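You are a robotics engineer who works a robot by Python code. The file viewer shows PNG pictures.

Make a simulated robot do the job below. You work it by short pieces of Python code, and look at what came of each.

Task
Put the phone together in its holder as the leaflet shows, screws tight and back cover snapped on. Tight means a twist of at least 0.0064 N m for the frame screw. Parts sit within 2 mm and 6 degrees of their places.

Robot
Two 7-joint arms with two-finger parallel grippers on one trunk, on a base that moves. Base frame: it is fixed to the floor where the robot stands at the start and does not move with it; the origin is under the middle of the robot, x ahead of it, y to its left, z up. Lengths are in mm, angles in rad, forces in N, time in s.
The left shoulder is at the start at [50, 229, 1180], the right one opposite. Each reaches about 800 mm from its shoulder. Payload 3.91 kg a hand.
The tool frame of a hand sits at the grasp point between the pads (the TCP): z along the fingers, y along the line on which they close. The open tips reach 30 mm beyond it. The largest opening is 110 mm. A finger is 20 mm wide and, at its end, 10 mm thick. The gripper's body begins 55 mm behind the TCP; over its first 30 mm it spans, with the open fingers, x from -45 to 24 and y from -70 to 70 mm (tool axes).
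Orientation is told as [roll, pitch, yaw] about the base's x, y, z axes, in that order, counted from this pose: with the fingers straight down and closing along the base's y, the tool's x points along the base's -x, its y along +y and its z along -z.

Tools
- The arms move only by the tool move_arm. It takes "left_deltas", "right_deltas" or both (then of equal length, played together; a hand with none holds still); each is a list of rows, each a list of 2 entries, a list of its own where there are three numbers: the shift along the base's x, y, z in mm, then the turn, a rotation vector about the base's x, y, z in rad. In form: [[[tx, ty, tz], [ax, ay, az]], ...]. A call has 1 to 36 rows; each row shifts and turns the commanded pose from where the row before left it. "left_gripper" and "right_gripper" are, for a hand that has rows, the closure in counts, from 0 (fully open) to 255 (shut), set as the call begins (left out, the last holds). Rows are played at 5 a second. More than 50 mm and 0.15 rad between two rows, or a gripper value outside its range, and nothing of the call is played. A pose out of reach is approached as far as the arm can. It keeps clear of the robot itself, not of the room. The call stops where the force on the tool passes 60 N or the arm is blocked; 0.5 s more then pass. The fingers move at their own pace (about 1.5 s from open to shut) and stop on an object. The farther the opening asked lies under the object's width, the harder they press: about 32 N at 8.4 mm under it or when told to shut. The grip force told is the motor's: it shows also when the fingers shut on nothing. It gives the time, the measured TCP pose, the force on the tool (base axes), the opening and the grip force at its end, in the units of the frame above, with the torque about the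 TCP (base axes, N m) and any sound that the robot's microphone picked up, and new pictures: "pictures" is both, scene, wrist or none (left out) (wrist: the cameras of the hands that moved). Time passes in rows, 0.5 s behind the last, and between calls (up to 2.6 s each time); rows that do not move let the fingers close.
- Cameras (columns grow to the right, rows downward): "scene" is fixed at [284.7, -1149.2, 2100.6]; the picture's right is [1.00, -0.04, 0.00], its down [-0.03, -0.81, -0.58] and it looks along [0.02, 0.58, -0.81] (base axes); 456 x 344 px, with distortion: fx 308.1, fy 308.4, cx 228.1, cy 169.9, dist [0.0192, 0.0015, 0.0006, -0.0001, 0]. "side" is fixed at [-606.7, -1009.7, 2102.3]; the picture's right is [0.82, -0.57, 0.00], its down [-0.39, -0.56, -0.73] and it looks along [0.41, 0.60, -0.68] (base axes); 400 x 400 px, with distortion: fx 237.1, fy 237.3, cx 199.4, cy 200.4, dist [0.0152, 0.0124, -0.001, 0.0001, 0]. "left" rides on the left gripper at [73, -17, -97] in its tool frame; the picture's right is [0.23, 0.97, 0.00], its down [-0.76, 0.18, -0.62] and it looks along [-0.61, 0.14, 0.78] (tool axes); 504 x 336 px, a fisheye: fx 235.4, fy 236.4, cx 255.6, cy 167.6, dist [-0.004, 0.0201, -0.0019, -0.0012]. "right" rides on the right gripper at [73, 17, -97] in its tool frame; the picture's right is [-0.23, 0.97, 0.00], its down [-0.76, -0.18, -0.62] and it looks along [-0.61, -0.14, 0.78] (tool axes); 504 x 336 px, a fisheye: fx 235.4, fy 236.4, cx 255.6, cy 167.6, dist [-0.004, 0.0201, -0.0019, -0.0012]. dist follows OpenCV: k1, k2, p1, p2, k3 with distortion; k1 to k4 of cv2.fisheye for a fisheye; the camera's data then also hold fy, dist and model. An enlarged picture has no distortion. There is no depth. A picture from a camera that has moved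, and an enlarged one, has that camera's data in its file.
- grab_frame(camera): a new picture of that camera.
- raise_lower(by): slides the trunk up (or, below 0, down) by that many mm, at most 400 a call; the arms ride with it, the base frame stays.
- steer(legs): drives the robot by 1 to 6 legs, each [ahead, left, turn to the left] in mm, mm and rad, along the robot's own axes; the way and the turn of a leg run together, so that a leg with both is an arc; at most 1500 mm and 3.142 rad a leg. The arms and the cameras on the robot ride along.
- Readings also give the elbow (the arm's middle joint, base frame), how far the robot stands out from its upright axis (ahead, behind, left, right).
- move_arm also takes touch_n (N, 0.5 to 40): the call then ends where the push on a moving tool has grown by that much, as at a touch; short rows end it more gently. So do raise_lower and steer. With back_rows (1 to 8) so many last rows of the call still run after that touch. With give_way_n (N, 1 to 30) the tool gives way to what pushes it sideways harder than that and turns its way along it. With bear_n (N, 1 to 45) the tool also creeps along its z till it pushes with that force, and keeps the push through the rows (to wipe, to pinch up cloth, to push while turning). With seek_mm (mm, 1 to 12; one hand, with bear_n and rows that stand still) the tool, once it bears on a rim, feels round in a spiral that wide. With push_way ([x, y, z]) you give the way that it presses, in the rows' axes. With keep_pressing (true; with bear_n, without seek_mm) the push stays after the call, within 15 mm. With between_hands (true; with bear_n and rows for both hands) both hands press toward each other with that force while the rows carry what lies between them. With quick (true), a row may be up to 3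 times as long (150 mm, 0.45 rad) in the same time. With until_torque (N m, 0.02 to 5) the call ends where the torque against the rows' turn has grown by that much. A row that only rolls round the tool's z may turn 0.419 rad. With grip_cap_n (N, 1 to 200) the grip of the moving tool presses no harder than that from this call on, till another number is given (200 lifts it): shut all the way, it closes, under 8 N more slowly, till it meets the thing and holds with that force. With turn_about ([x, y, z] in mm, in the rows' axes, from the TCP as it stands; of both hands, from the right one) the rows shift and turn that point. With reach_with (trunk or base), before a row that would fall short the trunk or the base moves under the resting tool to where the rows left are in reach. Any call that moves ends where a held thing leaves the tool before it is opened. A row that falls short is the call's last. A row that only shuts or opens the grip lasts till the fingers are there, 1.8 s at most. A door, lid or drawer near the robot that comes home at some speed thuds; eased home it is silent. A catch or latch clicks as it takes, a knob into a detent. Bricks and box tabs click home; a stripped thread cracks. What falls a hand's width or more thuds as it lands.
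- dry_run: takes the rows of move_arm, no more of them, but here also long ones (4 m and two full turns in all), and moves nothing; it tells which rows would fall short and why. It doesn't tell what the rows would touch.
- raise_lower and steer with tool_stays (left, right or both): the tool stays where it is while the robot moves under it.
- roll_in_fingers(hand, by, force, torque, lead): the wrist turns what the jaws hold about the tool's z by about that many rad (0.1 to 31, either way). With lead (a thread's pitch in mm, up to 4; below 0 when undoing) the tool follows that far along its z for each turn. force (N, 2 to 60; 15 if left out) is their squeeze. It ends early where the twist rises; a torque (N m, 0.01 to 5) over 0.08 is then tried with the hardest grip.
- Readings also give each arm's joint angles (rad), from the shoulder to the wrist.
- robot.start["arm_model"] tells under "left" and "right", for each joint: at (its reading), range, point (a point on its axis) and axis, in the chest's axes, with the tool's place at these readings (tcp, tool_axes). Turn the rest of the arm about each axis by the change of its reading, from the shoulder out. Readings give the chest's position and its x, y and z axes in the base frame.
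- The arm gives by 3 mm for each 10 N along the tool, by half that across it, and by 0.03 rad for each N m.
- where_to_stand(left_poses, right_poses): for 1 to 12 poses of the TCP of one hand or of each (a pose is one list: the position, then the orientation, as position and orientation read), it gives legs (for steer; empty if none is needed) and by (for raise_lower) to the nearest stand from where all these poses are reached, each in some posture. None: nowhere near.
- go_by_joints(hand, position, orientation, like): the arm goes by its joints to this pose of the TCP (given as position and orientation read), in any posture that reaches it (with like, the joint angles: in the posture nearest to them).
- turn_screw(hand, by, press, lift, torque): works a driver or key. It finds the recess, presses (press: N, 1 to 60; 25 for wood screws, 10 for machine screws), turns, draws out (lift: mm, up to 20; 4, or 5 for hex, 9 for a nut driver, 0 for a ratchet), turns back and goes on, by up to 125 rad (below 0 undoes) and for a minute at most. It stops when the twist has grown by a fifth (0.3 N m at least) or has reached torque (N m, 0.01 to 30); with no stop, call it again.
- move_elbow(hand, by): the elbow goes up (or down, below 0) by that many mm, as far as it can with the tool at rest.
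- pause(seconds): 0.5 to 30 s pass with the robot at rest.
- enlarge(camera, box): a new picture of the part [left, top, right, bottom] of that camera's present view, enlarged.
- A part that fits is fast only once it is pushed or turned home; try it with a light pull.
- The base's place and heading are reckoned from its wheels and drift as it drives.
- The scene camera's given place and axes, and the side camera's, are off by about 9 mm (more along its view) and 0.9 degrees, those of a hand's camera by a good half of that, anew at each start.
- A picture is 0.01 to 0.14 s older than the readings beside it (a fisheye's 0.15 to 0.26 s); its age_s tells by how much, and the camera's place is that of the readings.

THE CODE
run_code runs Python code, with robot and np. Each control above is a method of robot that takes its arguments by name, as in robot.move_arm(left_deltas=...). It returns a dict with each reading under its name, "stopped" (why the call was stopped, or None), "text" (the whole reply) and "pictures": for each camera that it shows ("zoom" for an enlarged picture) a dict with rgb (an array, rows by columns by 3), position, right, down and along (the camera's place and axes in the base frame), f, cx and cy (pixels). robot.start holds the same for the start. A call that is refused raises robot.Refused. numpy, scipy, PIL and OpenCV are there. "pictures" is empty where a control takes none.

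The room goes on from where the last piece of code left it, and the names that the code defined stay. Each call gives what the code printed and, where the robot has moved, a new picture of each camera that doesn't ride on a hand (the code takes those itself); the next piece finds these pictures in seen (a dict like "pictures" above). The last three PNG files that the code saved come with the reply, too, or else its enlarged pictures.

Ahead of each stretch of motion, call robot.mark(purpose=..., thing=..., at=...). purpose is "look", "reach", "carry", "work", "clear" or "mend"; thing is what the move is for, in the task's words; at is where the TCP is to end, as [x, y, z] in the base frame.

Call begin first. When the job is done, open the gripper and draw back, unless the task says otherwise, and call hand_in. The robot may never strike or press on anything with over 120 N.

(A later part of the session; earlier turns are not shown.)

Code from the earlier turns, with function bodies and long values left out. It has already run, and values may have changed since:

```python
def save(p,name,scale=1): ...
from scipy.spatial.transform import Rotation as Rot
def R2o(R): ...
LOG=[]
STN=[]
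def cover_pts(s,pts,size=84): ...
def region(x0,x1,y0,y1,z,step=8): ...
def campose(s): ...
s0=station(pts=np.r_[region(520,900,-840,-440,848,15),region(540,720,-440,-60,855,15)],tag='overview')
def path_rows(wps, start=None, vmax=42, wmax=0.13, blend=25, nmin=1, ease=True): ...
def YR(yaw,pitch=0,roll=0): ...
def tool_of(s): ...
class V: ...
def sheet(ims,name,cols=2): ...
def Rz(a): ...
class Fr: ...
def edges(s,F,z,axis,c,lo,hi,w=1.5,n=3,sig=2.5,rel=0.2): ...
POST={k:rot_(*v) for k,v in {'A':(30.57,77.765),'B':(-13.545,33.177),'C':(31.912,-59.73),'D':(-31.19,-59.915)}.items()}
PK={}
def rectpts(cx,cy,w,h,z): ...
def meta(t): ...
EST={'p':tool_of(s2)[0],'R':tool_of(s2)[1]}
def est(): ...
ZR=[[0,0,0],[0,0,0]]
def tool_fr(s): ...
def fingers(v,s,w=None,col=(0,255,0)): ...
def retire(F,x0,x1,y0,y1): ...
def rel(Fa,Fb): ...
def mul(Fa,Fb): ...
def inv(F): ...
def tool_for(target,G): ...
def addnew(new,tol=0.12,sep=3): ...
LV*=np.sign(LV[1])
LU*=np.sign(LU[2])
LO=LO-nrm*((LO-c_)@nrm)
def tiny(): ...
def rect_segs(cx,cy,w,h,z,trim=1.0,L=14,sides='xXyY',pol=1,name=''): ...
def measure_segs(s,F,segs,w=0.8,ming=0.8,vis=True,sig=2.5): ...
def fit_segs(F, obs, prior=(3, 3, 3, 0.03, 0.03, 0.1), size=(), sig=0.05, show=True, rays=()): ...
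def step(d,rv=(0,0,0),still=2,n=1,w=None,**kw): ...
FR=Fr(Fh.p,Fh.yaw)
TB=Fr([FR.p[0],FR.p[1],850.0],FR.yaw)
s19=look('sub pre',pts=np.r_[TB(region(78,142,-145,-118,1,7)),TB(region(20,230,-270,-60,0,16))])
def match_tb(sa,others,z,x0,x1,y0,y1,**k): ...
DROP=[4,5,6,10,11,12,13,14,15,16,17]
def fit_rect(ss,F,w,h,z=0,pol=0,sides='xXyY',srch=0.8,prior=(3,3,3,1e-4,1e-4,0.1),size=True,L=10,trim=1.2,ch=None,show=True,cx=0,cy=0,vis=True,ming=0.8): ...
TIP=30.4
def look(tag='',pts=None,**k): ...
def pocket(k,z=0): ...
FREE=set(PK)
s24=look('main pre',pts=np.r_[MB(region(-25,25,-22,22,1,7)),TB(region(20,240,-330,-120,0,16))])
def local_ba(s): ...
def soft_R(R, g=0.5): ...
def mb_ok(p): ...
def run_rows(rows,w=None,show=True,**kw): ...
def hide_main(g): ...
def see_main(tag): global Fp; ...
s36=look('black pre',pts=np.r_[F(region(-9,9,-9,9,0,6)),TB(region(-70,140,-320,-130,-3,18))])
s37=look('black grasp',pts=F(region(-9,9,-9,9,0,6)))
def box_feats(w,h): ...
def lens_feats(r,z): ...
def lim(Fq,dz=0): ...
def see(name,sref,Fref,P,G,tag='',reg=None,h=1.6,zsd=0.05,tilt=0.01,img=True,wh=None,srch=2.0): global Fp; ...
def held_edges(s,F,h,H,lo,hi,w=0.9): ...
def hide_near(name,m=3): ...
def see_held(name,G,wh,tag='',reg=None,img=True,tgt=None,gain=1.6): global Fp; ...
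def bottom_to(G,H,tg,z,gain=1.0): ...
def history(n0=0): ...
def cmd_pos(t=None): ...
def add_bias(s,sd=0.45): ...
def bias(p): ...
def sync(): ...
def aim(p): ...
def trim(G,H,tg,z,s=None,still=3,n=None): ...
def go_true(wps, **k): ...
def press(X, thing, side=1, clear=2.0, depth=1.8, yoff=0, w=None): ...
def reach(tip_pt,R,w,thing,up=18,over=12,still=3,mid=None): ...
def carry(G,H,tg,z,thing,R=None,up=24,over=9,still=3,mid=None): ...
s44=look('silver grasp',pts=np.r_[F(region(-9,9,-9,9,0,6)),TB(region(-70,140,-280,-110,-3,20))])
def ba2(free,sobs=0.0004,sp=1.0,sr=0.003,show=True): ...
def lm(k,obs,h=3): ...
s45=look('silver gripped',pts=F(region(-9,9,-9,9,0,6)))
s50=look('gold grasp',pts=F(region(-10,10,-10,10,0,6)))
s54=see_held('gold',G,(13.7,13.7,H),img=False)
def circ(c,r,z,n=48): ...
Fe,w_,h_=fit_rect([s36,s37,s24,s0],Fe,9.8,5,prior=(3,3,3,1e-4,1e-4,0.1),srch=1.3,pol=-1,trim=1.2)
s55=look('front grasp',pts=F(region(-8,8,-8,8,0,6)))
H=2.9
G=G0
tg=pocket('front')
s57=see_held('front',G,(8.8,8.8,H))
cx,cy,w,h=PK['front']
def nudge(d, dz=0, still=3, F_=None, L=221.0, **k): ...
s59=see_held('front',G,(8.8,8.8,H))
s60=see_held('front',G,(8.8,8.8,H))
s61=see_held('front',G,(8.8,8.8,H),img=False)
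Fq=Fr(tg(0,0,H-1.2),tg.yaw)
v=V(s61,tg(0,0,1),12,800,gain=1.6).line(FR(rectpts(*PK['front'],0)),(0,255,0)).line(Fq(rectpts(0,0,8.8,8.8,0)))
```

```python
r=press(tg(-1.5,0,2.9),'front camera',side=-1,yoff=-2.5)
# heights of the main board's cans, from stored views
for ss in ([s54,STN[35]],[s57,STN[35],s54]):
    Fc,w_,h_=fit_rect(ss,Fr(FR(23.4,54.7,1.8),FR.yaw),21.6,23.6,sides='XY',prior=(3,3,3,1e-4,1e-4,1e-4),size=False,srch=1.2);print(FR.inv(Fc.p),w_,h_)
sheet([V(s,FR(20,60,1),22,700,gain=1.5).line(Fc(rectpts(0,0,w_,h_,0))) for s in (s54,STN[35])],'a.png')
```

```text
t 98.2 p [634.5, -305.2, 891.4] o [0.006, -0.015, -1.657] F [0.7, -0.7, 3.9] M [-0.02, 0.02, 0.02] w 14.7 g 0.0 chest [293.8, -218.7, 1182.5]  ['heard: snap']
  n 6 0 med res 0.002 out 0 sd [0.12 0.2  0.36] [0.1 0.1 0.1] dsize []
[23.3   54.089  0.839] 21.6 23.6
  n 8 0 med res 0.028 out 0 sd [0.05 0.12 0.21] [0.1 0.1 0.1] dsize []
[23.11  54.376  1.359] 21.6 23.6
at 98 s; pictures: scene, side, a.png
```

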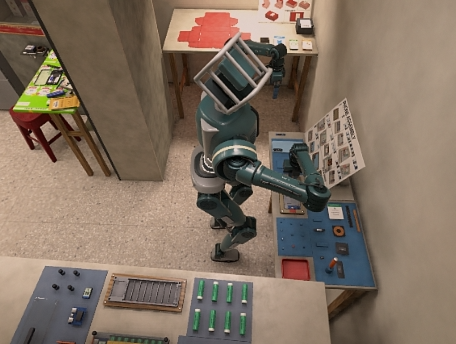

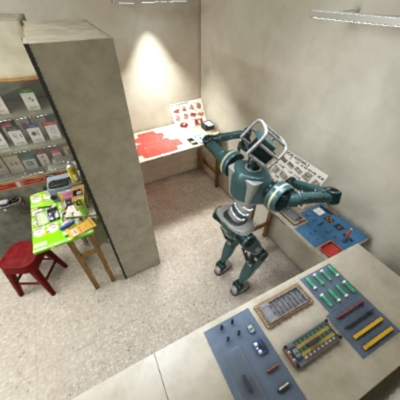

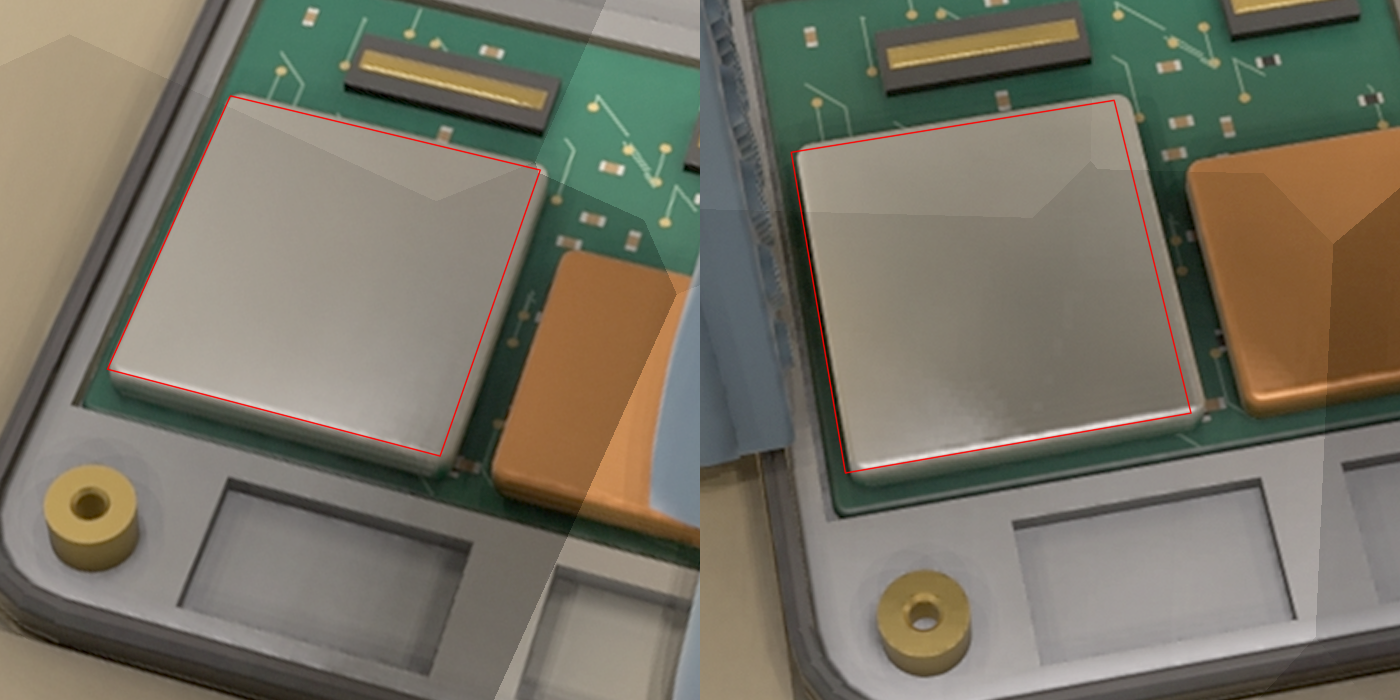

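```python
FREE.discard('front');sync()
DC=np.array([125.,-356.])
def boxpts(x0,x1,y0,y1,z0,z1,st=4):
    g=[np.linspace(a,b,max(2,int((b-a)/st)+1)) for a,b in((x0,x1),(y0,y1),(z0,z1))];P=np.stack(np.meshgrid(*g,indexing='ij'),-1).reshape(-1,3)
    return P[(np.isclose(P,[x0,y0,z0])|np.isclose(P,[x1,y1,z1])).any(1)]
def hand_pts(w):
    h=max(55,w/2+16)
    return np.r_[boxpts(-24,24,-h,h,-108,-55),boxpts(-45,-24,-19,19,-112,-55),boxpts(55,92,0,34,-125,-90),boxpts(-36,36,-36,36,-230,-108,8),
                 boxpts(-10,10,w/2,w/2+10,0,30.4),boxpts(-10,10,-w/2-10,-w/2,0,30.4),boxpts(-12,12,w/2,w/2+16,-55,0),boxpts(-12,12,-w/2-16,-w/2,-55,0)]
LN=np.cross(LU,LV);LN=LN/np.linalg.norm(LN)*(-1 if LN[0]>0 else 1)
def clear_of(p,R,w,driver=True):
    P=hand_pts(w)@R.T+p;T=TB.inv(P);r=np.hypot(*(T[:,:2]-DC).T)
    d1=np.hypot(np.maximum(r-8,0),np.maximum(T[:,2]-117,0)).min() if driver else 999;d2=np.hypot(np.maximum(r-13,0),np.maximum(T[:,2]-29,0)).min()
    Q=P-LO;a=Q@LV;b=Q@LU;n=Q@LN;dl=np.sqrt(np.maximum(np.maximum(-a-8,a-455),0)**2+np.maximum(b-330,0)**2+np.maximum(n,0)**2).min()
    return np.array([d1,d2,dl,WALL-T[:,0].max(),T[:,2].min()])
WALL=315
def check_rows(rows,w,start=None,**k):
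    p,R=start or est();out=[]
    for d,v in rows:
        for f in(0.5,1): out.append(clear_of(p+np.array(d)*f,Rot.from_rotvec(np.array(v)*f).as_matrix()@R,w,**k))
        p=p+d;R=Rot.from_rotvec(v).as_matrix()@R
    print('clear: driver, its stand, leaflet, wall, lowest z',np.min(out,0).round(1),'at',np.argmin(out,0)//2,'of',len(rows))
def Ry_(a): return Rot.from_rotvec([0,a,0]).as_matrix()
print(TB.inv(LO),LU,LV,LN)
Fe=Fr(TB(108.02,-304.67,-4.9),Fe.yaw);TH=np.radians(27)
RE=Rz(Fe.yaw)@Ry_(-TH)@YR(-np.pi)
pE=Fe(-1.5,0,-2.2)-RE@[-9.8,0,TIP];print(TB.inv(pE),clear_of(pE,RE,15))
c=est();wps=[(c[0]+[0,0,22],c[1]),(pE+TB.R@[-25,55,26],RE),(pE+[0,0,22],RE),(pE+[0,0,12],RE)]
rows=path_rows(wps,start=c,blend=12);check_rows(rows,15);print(robot.dry_run(right_deltas=rows)['text'])
```

```text
[113.86  -26.296  -2.313] [ 0.503 -0.041  0.863] [ 0.081  0.997 -0.   ] [-0.86   0.07   0.505]
[ 101.606 -306.089   24.436] [  7.692  17.339 229.227 165.907  -7.191]
clear: driver, its stand, leaflet, wall, lowest z [  7.7  20.6  63.9 165.9   4.8] at [13 13  4 13 13] of 14
every row is in reach
at 98 s; pictures: scene, side
```

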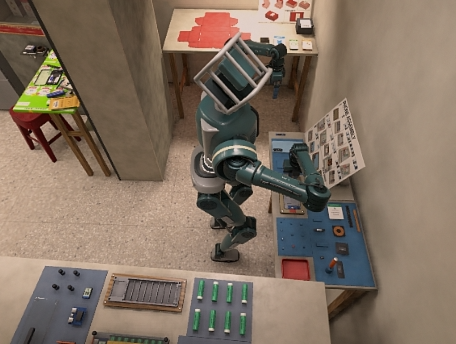

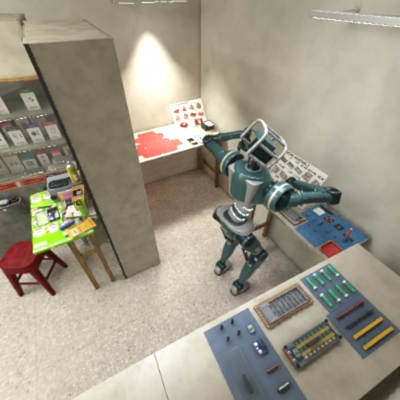

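```python
robot.mark(purpose='reach',thing='earpiece',at=pE.round(1).tolist())
r=go_true(wps,tail=(pE+[0,0,4],[0.45,0.35,0.2]),still=3,w=15.5)
s62=look('ear pre',pts=Fe(region(-12,12,-9,9,0,6)))
T_=tool_fr(s62);print('corner',Fe.inv(T_(-9.8,0,TIP)).round(2),'R err',(Rot.from_matrix(T_.R@RE.T).as_rotvec()*1e3).round(1))
v=V(s62,Fe(0,0,-1),18,800,gain=1.6).line(Fe(rectpts(0,0,14.7,8.8,0))).line(Fe(rectpts(0,0,11.04,5.05,0.15)));fingers(v,s62)
sheet([v],'a.png');save(s62['full'],'b.png',2)
```

```text
t 102.3 p [692.9, -693.8, 879.4] o [0.0, 0.474, -3.008] F [-0.3, -0.8, -0.6] M [0.01, 0.02, 0.04] w 14.7 g 0.0 chest [294.0, -218.7, 1182.3]  
st 62 lm 25/43 inl 21 med 1.62 e [ 3.4  -1.22 -1.22  1.19  0.21  1.85] sd [0.19 0.07 0.36 1.51 0.71 0.71] 
   tool [ 693.59 -695.66  876.89] [-0.003  0.474 -3.007]
   vs expected [ 0.37  1.33 -1.85  2.94 -2.93  3.47]
corner [-0.85  1.37 -0.03] R err [ 2.9 -2.9  3.5]
at 102 s; pictures: scene, side, a.png, b.png
```

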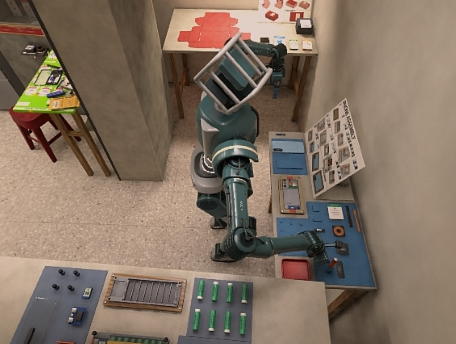

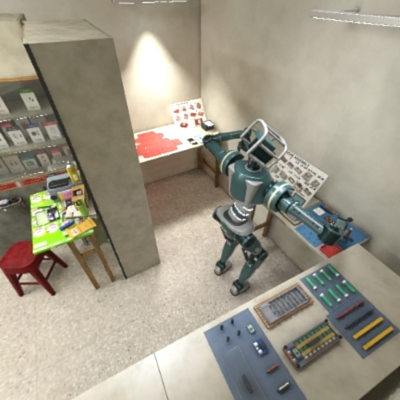

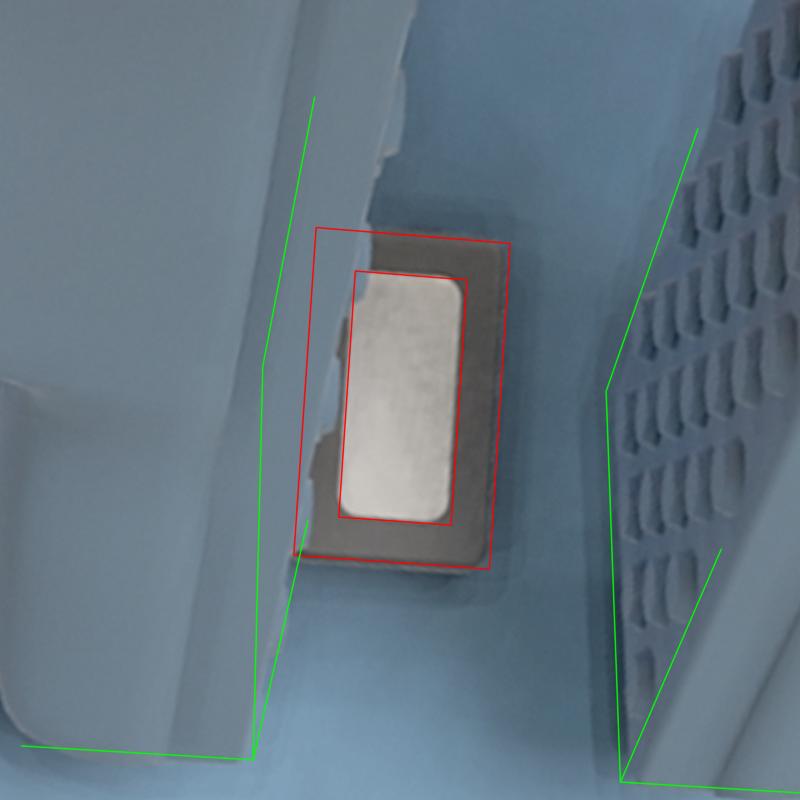

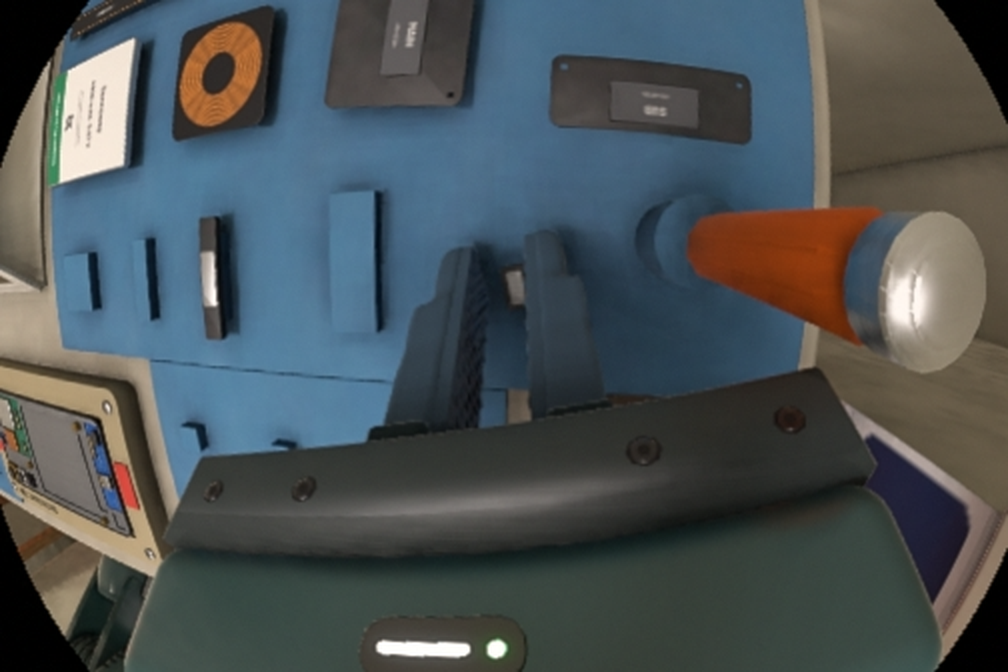

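```python
cover_pts(s62,TB(region(155,190,-392,-305,-6,9)));cover_pts(s62,TB(region(168,228,-292,-230,-1,9)));cover_pts(s62,TB(region(82,140,-190,-172,1,8)))
cover_pts(s62,np.concatenate([TB(circ(DC,14,z,8)) for z in(-8,10,28,45,60,75,90,100,108,117)]))
cover_pts(s62,TB(region(165,228,-210,-150,-1,12)))
n_=match_tb(s62,[s36,s37,s24,s0],-4.75,99,117,-312,-297,res=0.08,srch=1.0,h=2,n=6,mind=3,thr=0.8);print(len(n_))
for t in n_: meta(t)['h']=2
print(addnew(n_,0.4,sep=2.5))
MAT=[19,20,21,24,25,36,37,44,45,50,51,55,56,62]
for _ in range(2): ba2(MAT,sp=2,sr=0.004,show=_==1)
F2,w_,h_=fit_rect([s62],Fr(TB(108.02,-304.67,-4.75),Fe.yaw),11.04,5.05,prior=(3,3,1e-3,1e-4,1e-4,0.1),sides='xXY',pol=-1,vis=False,trim=1.3);print(Fe.inv(F2.p),F2.yaw-Fe.yaw,w_,h_)
T_=tool_fr(s62);print('corner',Fe.inv(T_(-9.8,0,TIP)).round(2))
for s in (s36,s37,s24,s0): print(s['id'],[edges(s,Fe,0.15,0,x,-1.5,1.5,0.6,n=1) for x in(-5.52,5.52)])
print(62,[edges(s62,Fe,0.15,0,x,-1.5,1.5,0.6,n=1) for x in(-5.52,5.52)]);tiny()
```

```text
3
0
  st 19 n 34 med 0.3 moved [ 0. -0.  0.]
  st 20 n 29 med 0.34 moved [ 0. -0.  0.]
  st 21 n 25 med 0.3 moved [ 0. -0.  0.]
  st 24 n 39 med 0.44 moved [ 0. -0. -0.]
  st 25 n 27 med 0.37 moved [ 0. -0. -0.]
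  st 36 n 27 med 0.28 moved [ 0. -0.  0.]
  st 37 n 22 med 0.28 moved [ 0. -0.  0.]
  st 44 n 25 med 0.46 moved [ 0. -0.  0.]
  st 45 n 23 med 0.53 moved [ 0. -0.  0.]
  st 50 n 22 med 0.58 moved [ 0. -0.  0.]
  st 51 n 23 med 0.71 moved [ 0. -0.  0.]
  st 55 n 22 med 0.54 moved [ 0. -0.  0.]
  st 56 n 22 med 0.56 moved [-0. -0.  0.]
  st 62 n 21 med 0.54 moved [ 0.1   0.01 -0.21]
  n 6 0 med res 0.004 out 0 sd [0.03 0.95 0.  ] [ 0.1  0.1 15.6] dsize [-0. -0.]
[ 0.371 -0.114  0.15 ] 0.0012151677535426897 10.93 5.02
corner [-0.48  1.55 -0.78]
36 [[(-5.52, 8.8)], [(5.52, -9.8)]]
37 [[(-5.53, 8.2)], [(5.52, -8.8)]]
24 [[(-5.54, 7.7)], [(5.5, -7.3)]]
0 [[(-5.56, 5.5)], [(5.52, -4.6)]]
62 [[(-5.1, 13.8)], [(5.84, -15.5)]]
at 102 s; pictures: t.png
```

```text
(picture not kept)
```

```python
def fix_on(s,Ftrue,Fseen):
    D=mul(Ftrue,inv(Fseen));C,R=campose(s);s['Cb']=D(C);s['Rb']=D.R@R
    if s is STN[-1]: EST['p'],EST['R']=tool_of(s)
FL=Fr(Fe(0,0,0.15),Fe.yaw)
F2,_,_=fit_rect([s62],FL,11.04,5.05,prior=(3,3,3,1e-4,1e-4,0.1),sides='xXY',pol=-1,vis=False,trim=1.3,size=False);print(FL.inv(F2.p))
fix_on(s62,FL,F2);DROP.add(62) if isinstance(DROP,set) else DROP.append(62)
T_=tool_fr(s62);b=Fe.inv(T_(-9.8,0,TIP));print('corner',b.round(2));add_bias(s62)
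d=Fe.R@(np.array([-1.2,0,-2.2])-b);print(d)
retire(Fe,-9,9,-7,7)
r=step(d,n=2,still=0)
r=run_rows([ZR]*2,w=7.0)
s63=look('ear gripped',pts=Fe(region(-12,12,-9,9,0,6)))
T_=tool_fr(s63);print('corner',Fe.inv(T_(-9.8,0,TIP)).round(2))
v=V(s63,Fe(0,0,-1),15,800,gain=1.6).line(Fe(rectpts(0,0,14.7,8.8,0))).line(Fe(rectpts(0,0,11.04,5.05,0.15)));fingers(v,s63)
sheet([v],'a.png')
```

```text
n 6 0 med res 0.004 out 0 sd [0.07 0.1  0.69] [ 0.1  0.1 15.4] dsize []
[ 0.233  0.082 -1.521]
corner [-0.71  1.47  0.74]
[-0.289 -1.524 -2.936]
t 103.1 p [692.5, -694.7, 876.7] o [0.0, 0.474, -3.008] F [-1.1, 0.4, 0.3] M [0.0, 0.01, -0.01] w 14.7 g 0.0 chest [294.0, -218.6, 1182.3]  
t 103.9 p [692.5, -694.8, 876.6] o [0.0, 0.474, -3.008] F [-0.3, 0.3, 0.2] M [-0.01, 0.01, -0.01] w 8.8 g 3.8 chest [293.9, -218.7, 1182.3]  
st 63 lm 14/41 inl 13 med 0.60 e [ 2.32 -0.76 -1.33  2.42 -2.42  5.31] sd [0.21 0.1  0.48 1.82 2.32 0.86] 
   tool [ 693.59 -696.68  873.45] [-0.003  0.478 -3.007]
   vs expected [ 0.16  0.49 -1.28 -2.31 -3.97  1.25]
corner [-0.87  0.38 -3.46]
at 104 s; pictures: scene, side, a.png
```

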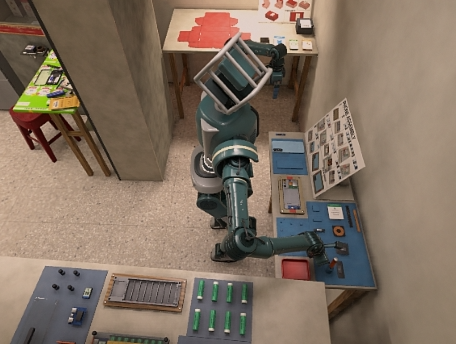

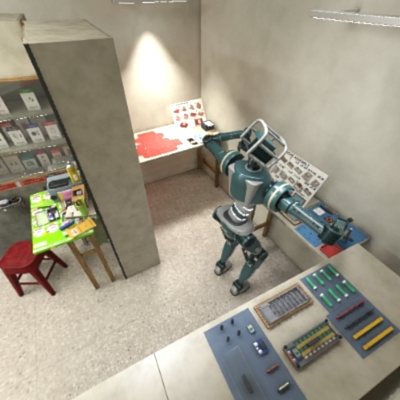

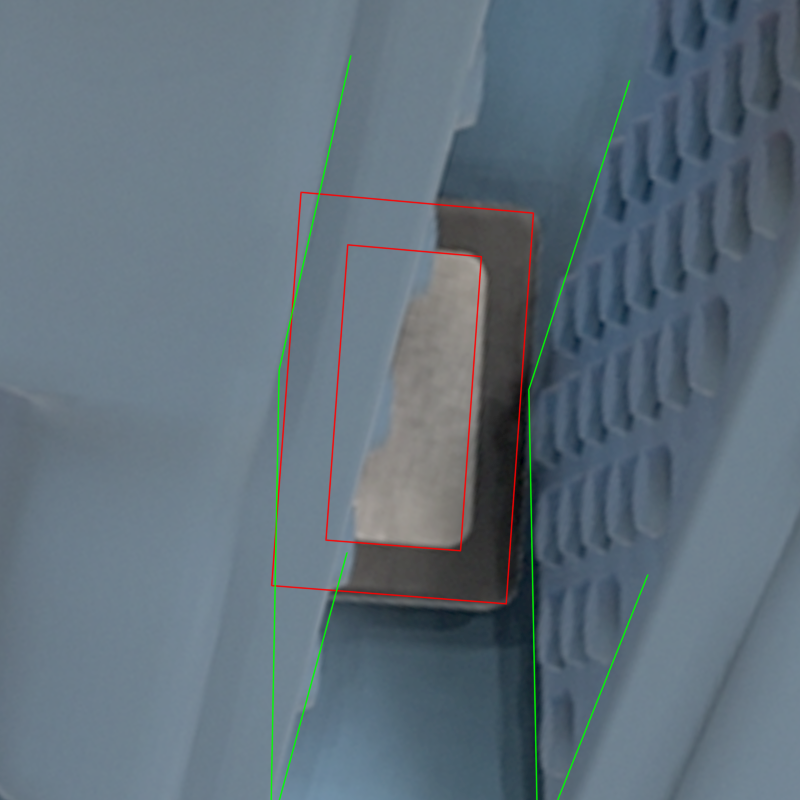

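```python
(DROP.add(63) if isinstance(DROP,set) else DROP.append(63))
def fit_label_ear(s,F0,prior=(1,1,3,1e-4,1e-4,0.1)):
    for w_ in(0.7,0.3):
        sg=rect_segs(0,0,11.04,5.05,0,trim=1.3,L=3,sides='Y',pol=-1,name='r')+[dict(ax=0,sg=k,c=k*5.52,lo=lo,hi=hi,z=0,pol=-1,name='r',side='x') for k,lo,hi in((-1,1.0,1.7),(1,-0.8,0.3),(1,0.3,1.5))]
        F0,_=fit_segs(F0,measure_segs(s,F0,sg,w_,vis=False),prior,sig=0.02,show=w_<0.5)
    return F0
F2=fit_label_ear(s63,FL);print(FL.inv(F2.p),F2.yaw-FL.yaw)
T_=tool_fr(s63);print('corner in part',F2.inv(T_(-9.8,0,TIP)).round(2),'G',rel(T_,F2).p)
F3=fit_label_ear(s63,Fr(FL(0,0,-1.2),FL.yaw),(1,1,1e-3,1e-4,1e-4,0.1));print('corner in part',F3.inv(T_(-9.8,0,TIP)).round(2),'G',rel(T_,F3).p,F3.yaw-FL.yaw)
G=rel(T_,F3);H=3.8
fix_on(s63,Fr(FL(F3.p*0+[0,0.3,0]),F3.yaw),F3);add_bias(s63);sync()
tg=pocket('ear');pT,RT=tool_for(Fr(tg(0,0,H+2.5),tg.yaw),G);print(R2o(RT),clear_of(pT,RT,9))
c=est();wps=[(c[0]+[0,0,20],c[1]),(c[0]+TB.R@[-25,55,26],c[1]),(pT+[0,0,16],RT),(pT+[0,0,9],RT)]
rows=path_rows(wps,start=c,blend=12);check_rows(rows,9);print(robot.dry_run(right_deltas=rows)['text'])
v=V(s63,Fe(0,0,-1),12,700,gain=1.6);Fp=mul(tool_fr(s63),G);v.line(Fp(rectpts(0,0,14.7,8.8,-0.15))).line(Fp(rectpts(0,0,11.04,5.05,0)));sheet([v],'a.png')
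```

```text
n 6 0 med res 0.002 out 0 sd [0.03 0.05 0.35] [0.1 0.1 5. ] dsize []
[-0.087  0.302 -0.141] 0.009216374973913616
corner in part [-0.78  0.08 -3.47] G [-7.514  0.071 27.681]
  n 6 0 med res 0.002 out 0 sd [0.01 0.01 0.  ] [0.1 0.1 5. ] dsize []
corner in part [-0.71 -0.07 -2.41] G [-8.06  -0.082 28.591] 0.01041680551093463
[-0.003  0.478  3.049] [386.885 388.678  79.586 264.011  10.002]
clear: driver, its stand, leaflet, wall, lowest z [  7.8  23.   65.7 166.8   1.7] at [0 0 6 0 0] of 11
every row is in reach
at 104 s; pictures: scene, side, a.png
```

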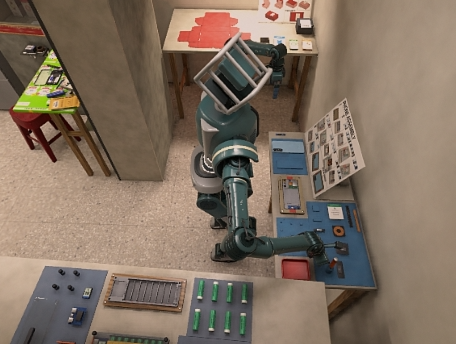

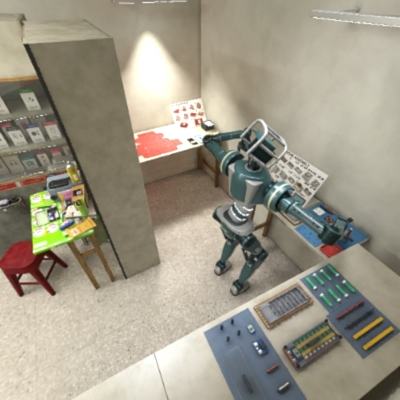

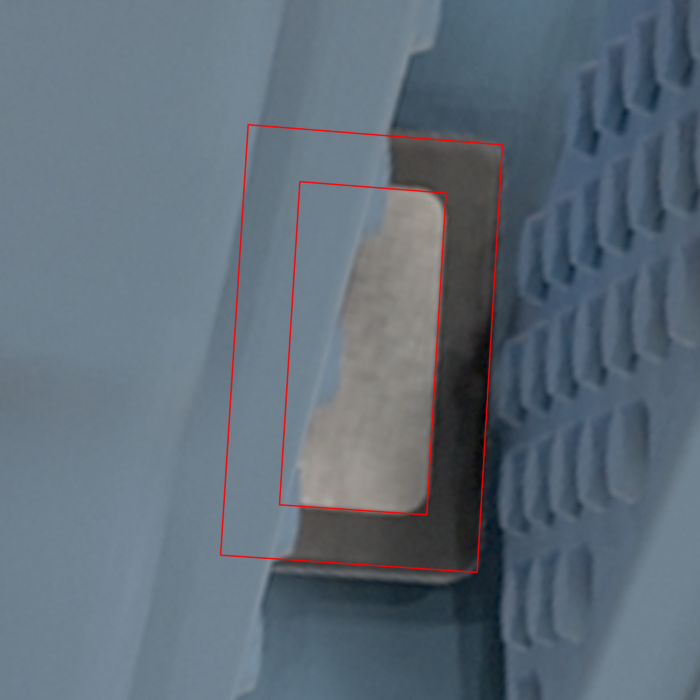

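```python
robot.mark(purpose='carry',thing='earpiece',at=(pT-[0,0,3]).round(1).tolist())
r=go_true(wps,tail=(pT,[0.4,0.3,0.2,0.1]),still=3)
def see_ear():
    global Fp,G
    s=see_held('ear',G,(14.7,8.8,H),img=False,reg=(-40,40,-30,86));T_=tool_fr(s)
    F3=fit_label_ear(s,mul(T_,G),(1,1,1e-3,1e-4,1e-4,0.1));print('label',rel(tg,F3),'G',rel(T_,F3).p.round(2),'corner',tg.inv(T_(-9.8,0,TIP)).round(2))
    v=V(s,tg(0,0,1),20,900,gain=1.6).line(FR(rectpts(*PK['ear'],0)),(0,255,0)).line(FR(rectpts(*PK['front'],0)),(0,255,0)).line(F3(rectpts(0,0,14.7,8.8,-H)),(0,255,255)).line(F3(rectpts(0,0,11.04,5.05,0))).line(FR(circ(POST['A'],2.77,3.5)))
    sheet([v],'b.png');return s
s64=see_ear();add_bias(s64)
```

```text
t 107.6 p [636.8, -308.1, 894.2] o [-0.002, 0.475, 3.046] F [0.3, 0.3, 0.4] M [0.02, 0.0, 0.0] w 8.8 g 4.1 chest [294.9, -218.7, 1181.4]  
st 64 lm 17/28 inl 13 med 1.67 e [ 1.01  1.53  0.18 -1.85  1.1   1.7 ] sd [0.07 0.09 0.12 0.54 1.4  0.31] 
   tool [ 635.93 -308.16  892.  ] [-0.002  0.475  3.047]
   vs expected [ 0.48  0.54  0.05 -1.18  3.44 -2.73]
  n 26 3 med res 0.019 out 0 sd [0.02 0.02 0.07] [0.8 0.9 0.3] dsize []
  frame fix Fr([-0.38 -0.09  0.06], yaw 0.0002, up [-0.     0.003])
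PART vs place Fr([0.73 0.58 6.52], yaw -0.0030, up [ 0.004 -0.002]) bottom [0.72 0.59 2.72] tips [8.73 0.42 8.59]
  n 6 0 med res 0.002 out 0 sd [0.01 0.01 0.  ] [0.1 0.1 4.9] dsize []
label Fr([0.6  0.54 6.52], yaw -0.0071, up [ 0.004 -0.002]) G [-8.18 -0.04 28.53] corner [0.01 0.52 4.11]
at 108 s; pictures: scene, side, t.png, b.png
```

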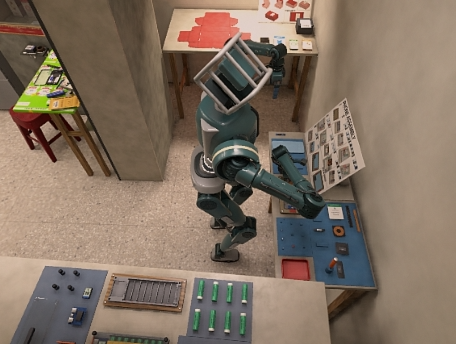

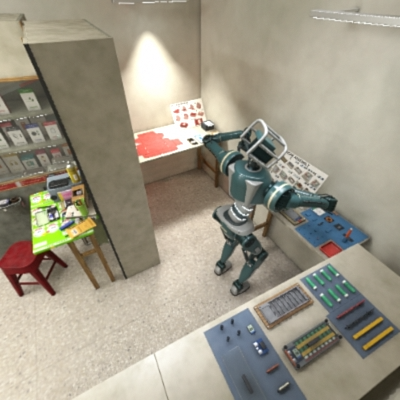

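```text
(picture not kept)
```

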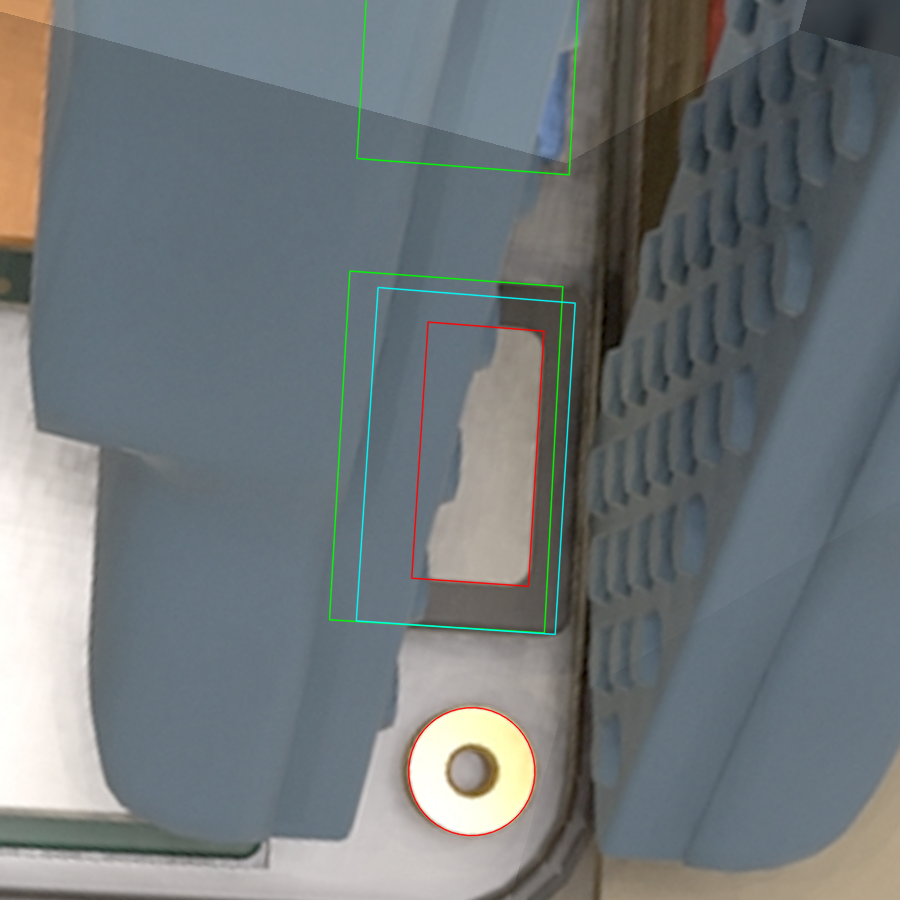

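```python
G=rel(tool_fr(s64),fit_label_ear(s64,mul(tool_fr(s64),G),(1,1,1e-3,1e-4,1e-4,0.1)))
print(cmd_pos())
r=step([-0.8,-0.45,-2.2],still=3)
s65=see_ear();add_bias(s65);print(cmd_pos())
```

```text
n 6 0 med res 0.002 out 0 sd [0.01 0.01 0.  ] [0.1 0.1 4.9] dsize []
[ 635.087 -309.71   892.771]
t 108.5 p [635.3, -309.3, 890.6] o [-0.003, 0.476, 3.046] F [-0.7, 1.0, 0.5] M [-0.01, -0.01, 0.01] w 8.8 g 3.3 chest [294.9, -218.7, 1181.4]  
st 65 lm 18/28 inl 15 med 0.84 e [ 0.2   1.44 -0.49  1.34  0.07  2.39] sd [0.05 0.08 0.07 0.4  0.76 0.23] 
   tool [ 634.86 -308.39  889.66] [-0.003  0.477  3.046]
   vs expected [-0.67  0.29 -0.32 -2.24 -2.08  0.42]
  n 27 1 med res 0.021 out 0 sd [0.02 0.03 0.07] [0.9 0.9 0.3] dsize []
  frame fix Fr([-0.28 -0.2  -0.04], yaw 0.0008, up [0.    0.002])
PART vs place Fr([-0.45  0.37  4.2 ], yaw -0.0075, up [ 0.001 -0.002]) bottom [-0.45  0.37  0.4 ] tips [7.67 0.24 6.29]
  n 6 0 med res 0.003 out 0 sd [0.01 0.01 0.  ] [0.1 0.1 4.9] dsize []
label Fr([-0.41  0.37  4.2 ], yaw -0.0069, up [ 0.001 -0.002]) G [-8.15 -0.04 28.55] corner [-1.03  0.34  1.79]
[ 634.287 -310.16   890.571]
at 109 s; pictures: scene, side, t.png, b.png
```

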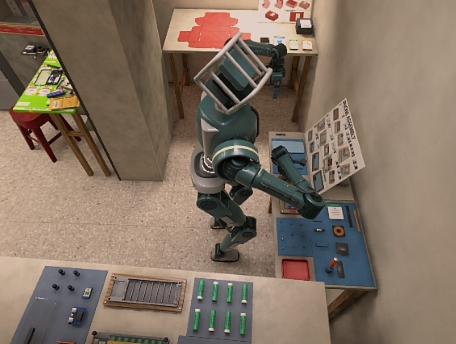

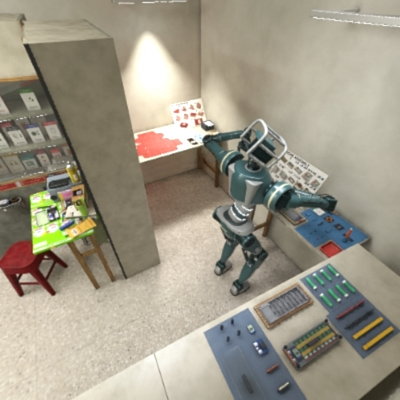

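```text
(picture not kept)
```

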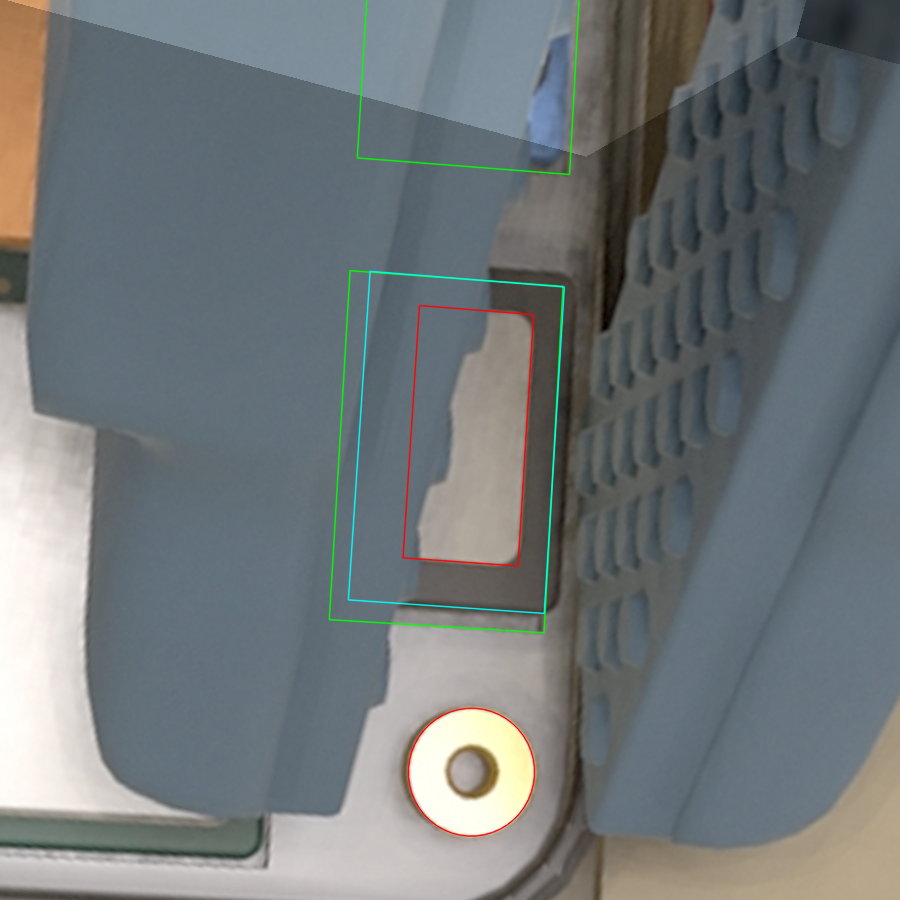

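```python
r=step([0,0,0],[-0.009,-0.0135,0.005],still=3)
s66=see_ear()
```

```text
t 109.4 p [635.0, -309.7, 890.6] o [0.007, 0.485, 3.049] F [-1.1, 0.6, 0.3] M [0.01, 0.0, 0.02] w 8.8 g 3.9 chest [294.8, -218.7, 1181.4]  
st 66 lm 18/28 inl 16 med 0.71 e [ 1.91  1.73  0.31  2.19 -0.49  0.79] sd [0.05 0.07 0.07 0.38 0.75 0.22] 
   tool [ 634.62 -308.75  889.66] [0.004 0.487 3.05 ]
   vs expected [-0.59 -0.46 -0.18 -0.42  4.84 -3.76]
  n 26 2 med res 0.015 out 0 sd [0.02 0.03 0.08] [0.9 0.9 0.3] dsize []
  frame fix Fr([-0.18 -0.14 -0.04], yaw 0.0005, up [-0.     0.002])
PART vs place Fr([-0.49 -0.26  4.23], yaw -0.0068, up [-0.008  0.005]) bottom [-0.46 -0.28  0.43] tips [ 7.61 -0.36  6.4 ]
  n 6 0 med res 0.005 out 0 sd [0.01 0.01 0.  ] [0.1 0.1 4.9] dsize []
label Fr([-0.51 -0.27  4.23], yaw -0.0060, up [-0.008  0.005]) G [-8.19 -0.03 28.52] corner [-1.06 -0.3   1.82]
at 109 s; pictures: scene, side, t.png, b.png
```

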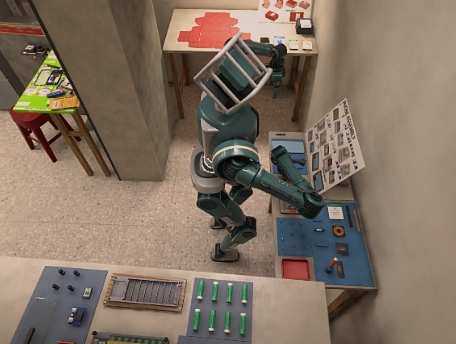

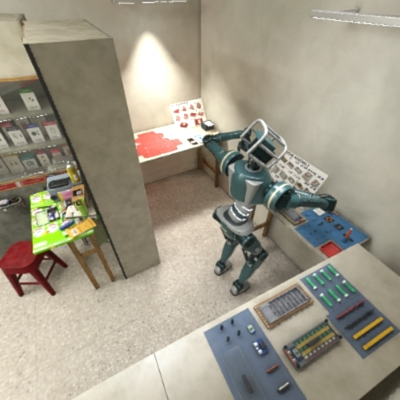

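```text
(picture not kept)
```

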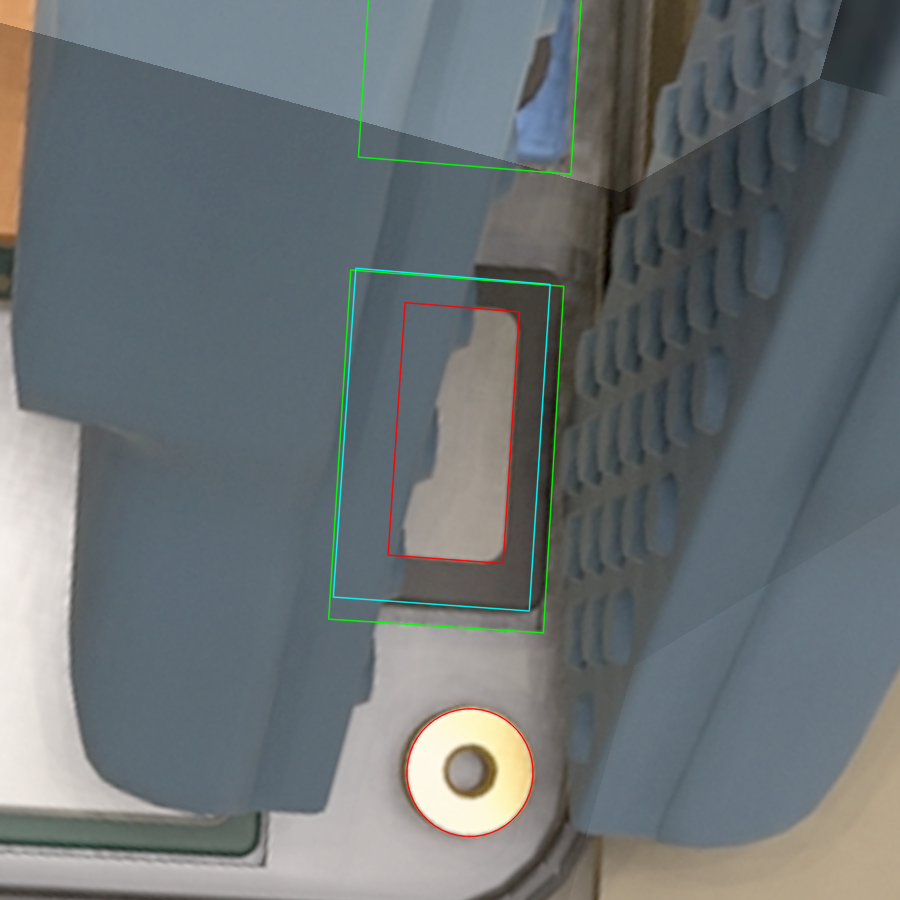

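```python
robot.mark(purpose='clear',thing='earpiece',at=EST['p'].round(1).tolist())
r=run_rows([ZR]*2,w=15.5)
s67=see_held('ear',G,(14.7,8.8,H),img=False,reg=(-40,40,-30,86))
F3,w_,h_=fit_rect([s67],Fr(tg(-0.4,-0.2,H-1.2),tg.yaw),11.04,5.05,prior=(3,3,1e-3,1e-4,1e-4,0.1),sides='xXY',pol=-1,vis=False,trim=1.3);print(rel(tg,F3),w_,h_)
v=V(s67,tg(0,0,1),14,900,gain=1.8).line(FR(rectpts(*PK['ear'],0)),(0,255,0)).line(F3(rectpts(0,0,14.8,8.85,-2.6)),(0,255,255)).line(F3(rectpts(0,0,11.04,5.05,0)))
sheet([v],'b.png')
```

```text
t 110.2 p [634.9, -309.6, 891.0] o [0.003, 0.486, 3.051] F [0.4, 1.7, 0.7] M [0.05, 0.0, 0.01] w 15.4 g 0.1 chest [294.8, -218.7, 1181.4]  
st 67 lm 18/29 inl 16 med 0.64 e [ 1.94  1.72  0.4   3.3  -0.5   0.79] sd [0.05 0.07 0.07 0.38 0.76 0.22] 
   tool [ 634.61 -308.62  890.15] [0.003 0.487 3.05 ]
   vs expected [-0.25  0.08  0.32 -0.35 -0.78  0.58]
  n 26 2 med res 0.016 out 0 sd [0.02 0.03 0.08] [0.9 0.9 0.3] dsize []
  frame fix Fr([-0.16 -0.12 -0.03], yaw 0.0004, up [-0.     0.002])
PART vs place Fr([-0.53 -0.1   4.7 ], yaw -0.0067, up [-0.008  0.004]) bottom [-0.5  -0.12  0.9 ] tips [ 7.57 -0.2   6.88]
  n 6 0 med res 0.005 out 0 sd [0.03 0.95 0.  ] [ 0.1  0.1 15.3] dsize [ 0.01 -0.  ]
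Fr([-0.09  0.14  2.6 ], yaw -0.0046, up [ 0. -0.]) 11.11 5.13
at 110 s; pictures: scene, side, t.png, b.png
```

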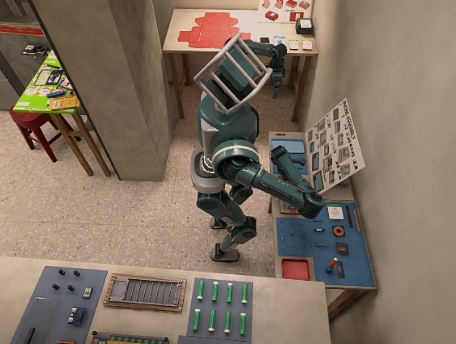

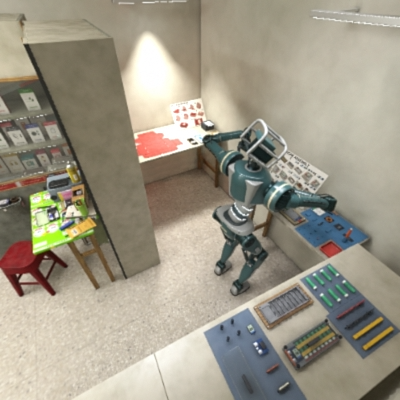

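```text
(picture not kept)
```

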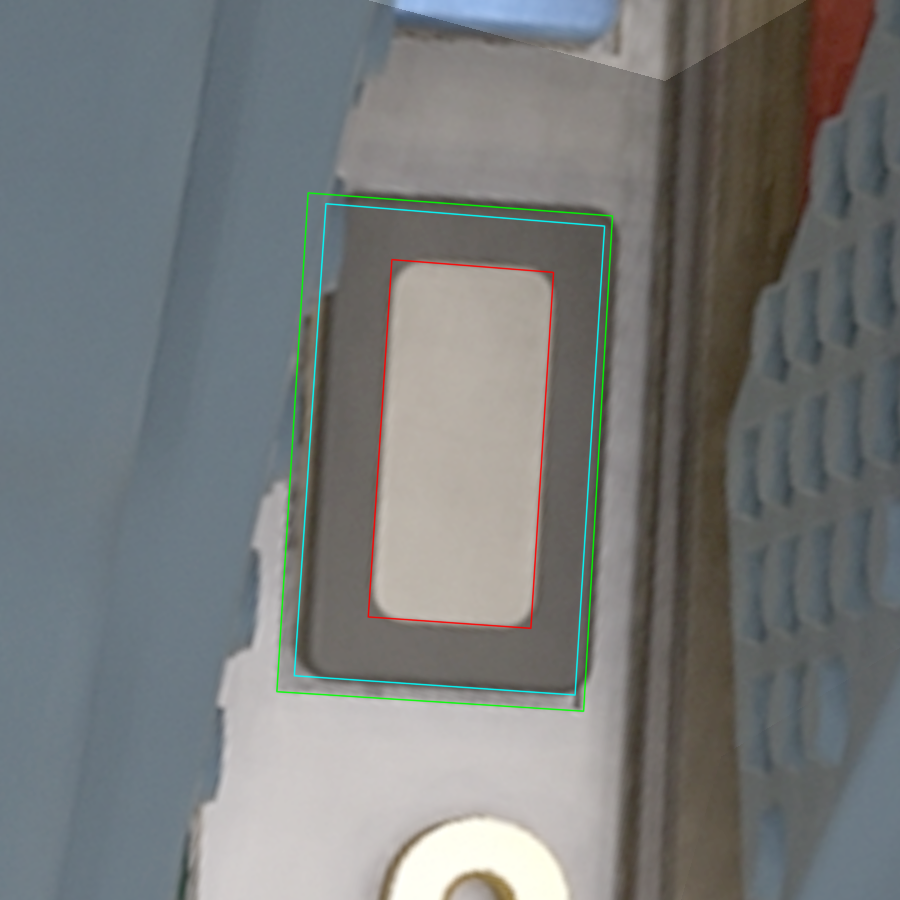

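```python
r=press(tg(0,1.5,2.6),'earpiece',side=-1,yoff=-9.8)
S0=Fr(TB(111,-181.3,1.9),TB.yaw)
Fs,w_,h_=fit_rect([s44,s45,s24,s0,s50,s55],S0,22.5,7,prior=(3,3,3,1e-4,1e-4,0.1),pol=-1,srch=1.2);print(TB.inv(Fs.p),Fs.yaw-TB.yaw,w_,h_)
vv=[V(s,Fs(0,0,-2),(32,20),750,gain=1.6).line(Fs(rectpts(0,0,w_,h_,0))).line(Fs(rectpts(0,0,50.1,9.2,-0.15))).line(Fs(rectpts(0,0,50.1,9.2,-3.8)),(0,255,255)) for s in (s44,s24,s0,s19)]
sheet(vv,'a.png')
cover_pts
sheet([V(s,FR(0,-62,0),(48,32),750,gain=1.5) for s in (s67,STN[23])],'b.png')
```

```text
t 111.3 p [634.4, -319.9, 891.1] o [0.006, 0.488, 3.049] F [0.5, 0.3, 5.2] M [0.04, -0.04, -0.03] w 15.4 g 0.1 chest [294.5, -218.8, 1181.5]  ['heard: snap']
  n 48 0 med res 0.043 out 0 sd [0.02 0.02 0.03] [0.1 0.1 2.5] dsize [-0.  0.]
[ 110.881 -181.064    2.311] 0.0012819891621276835 22.07 7.5
at 111 s; pictures: scene, side, a.png, b.png
```

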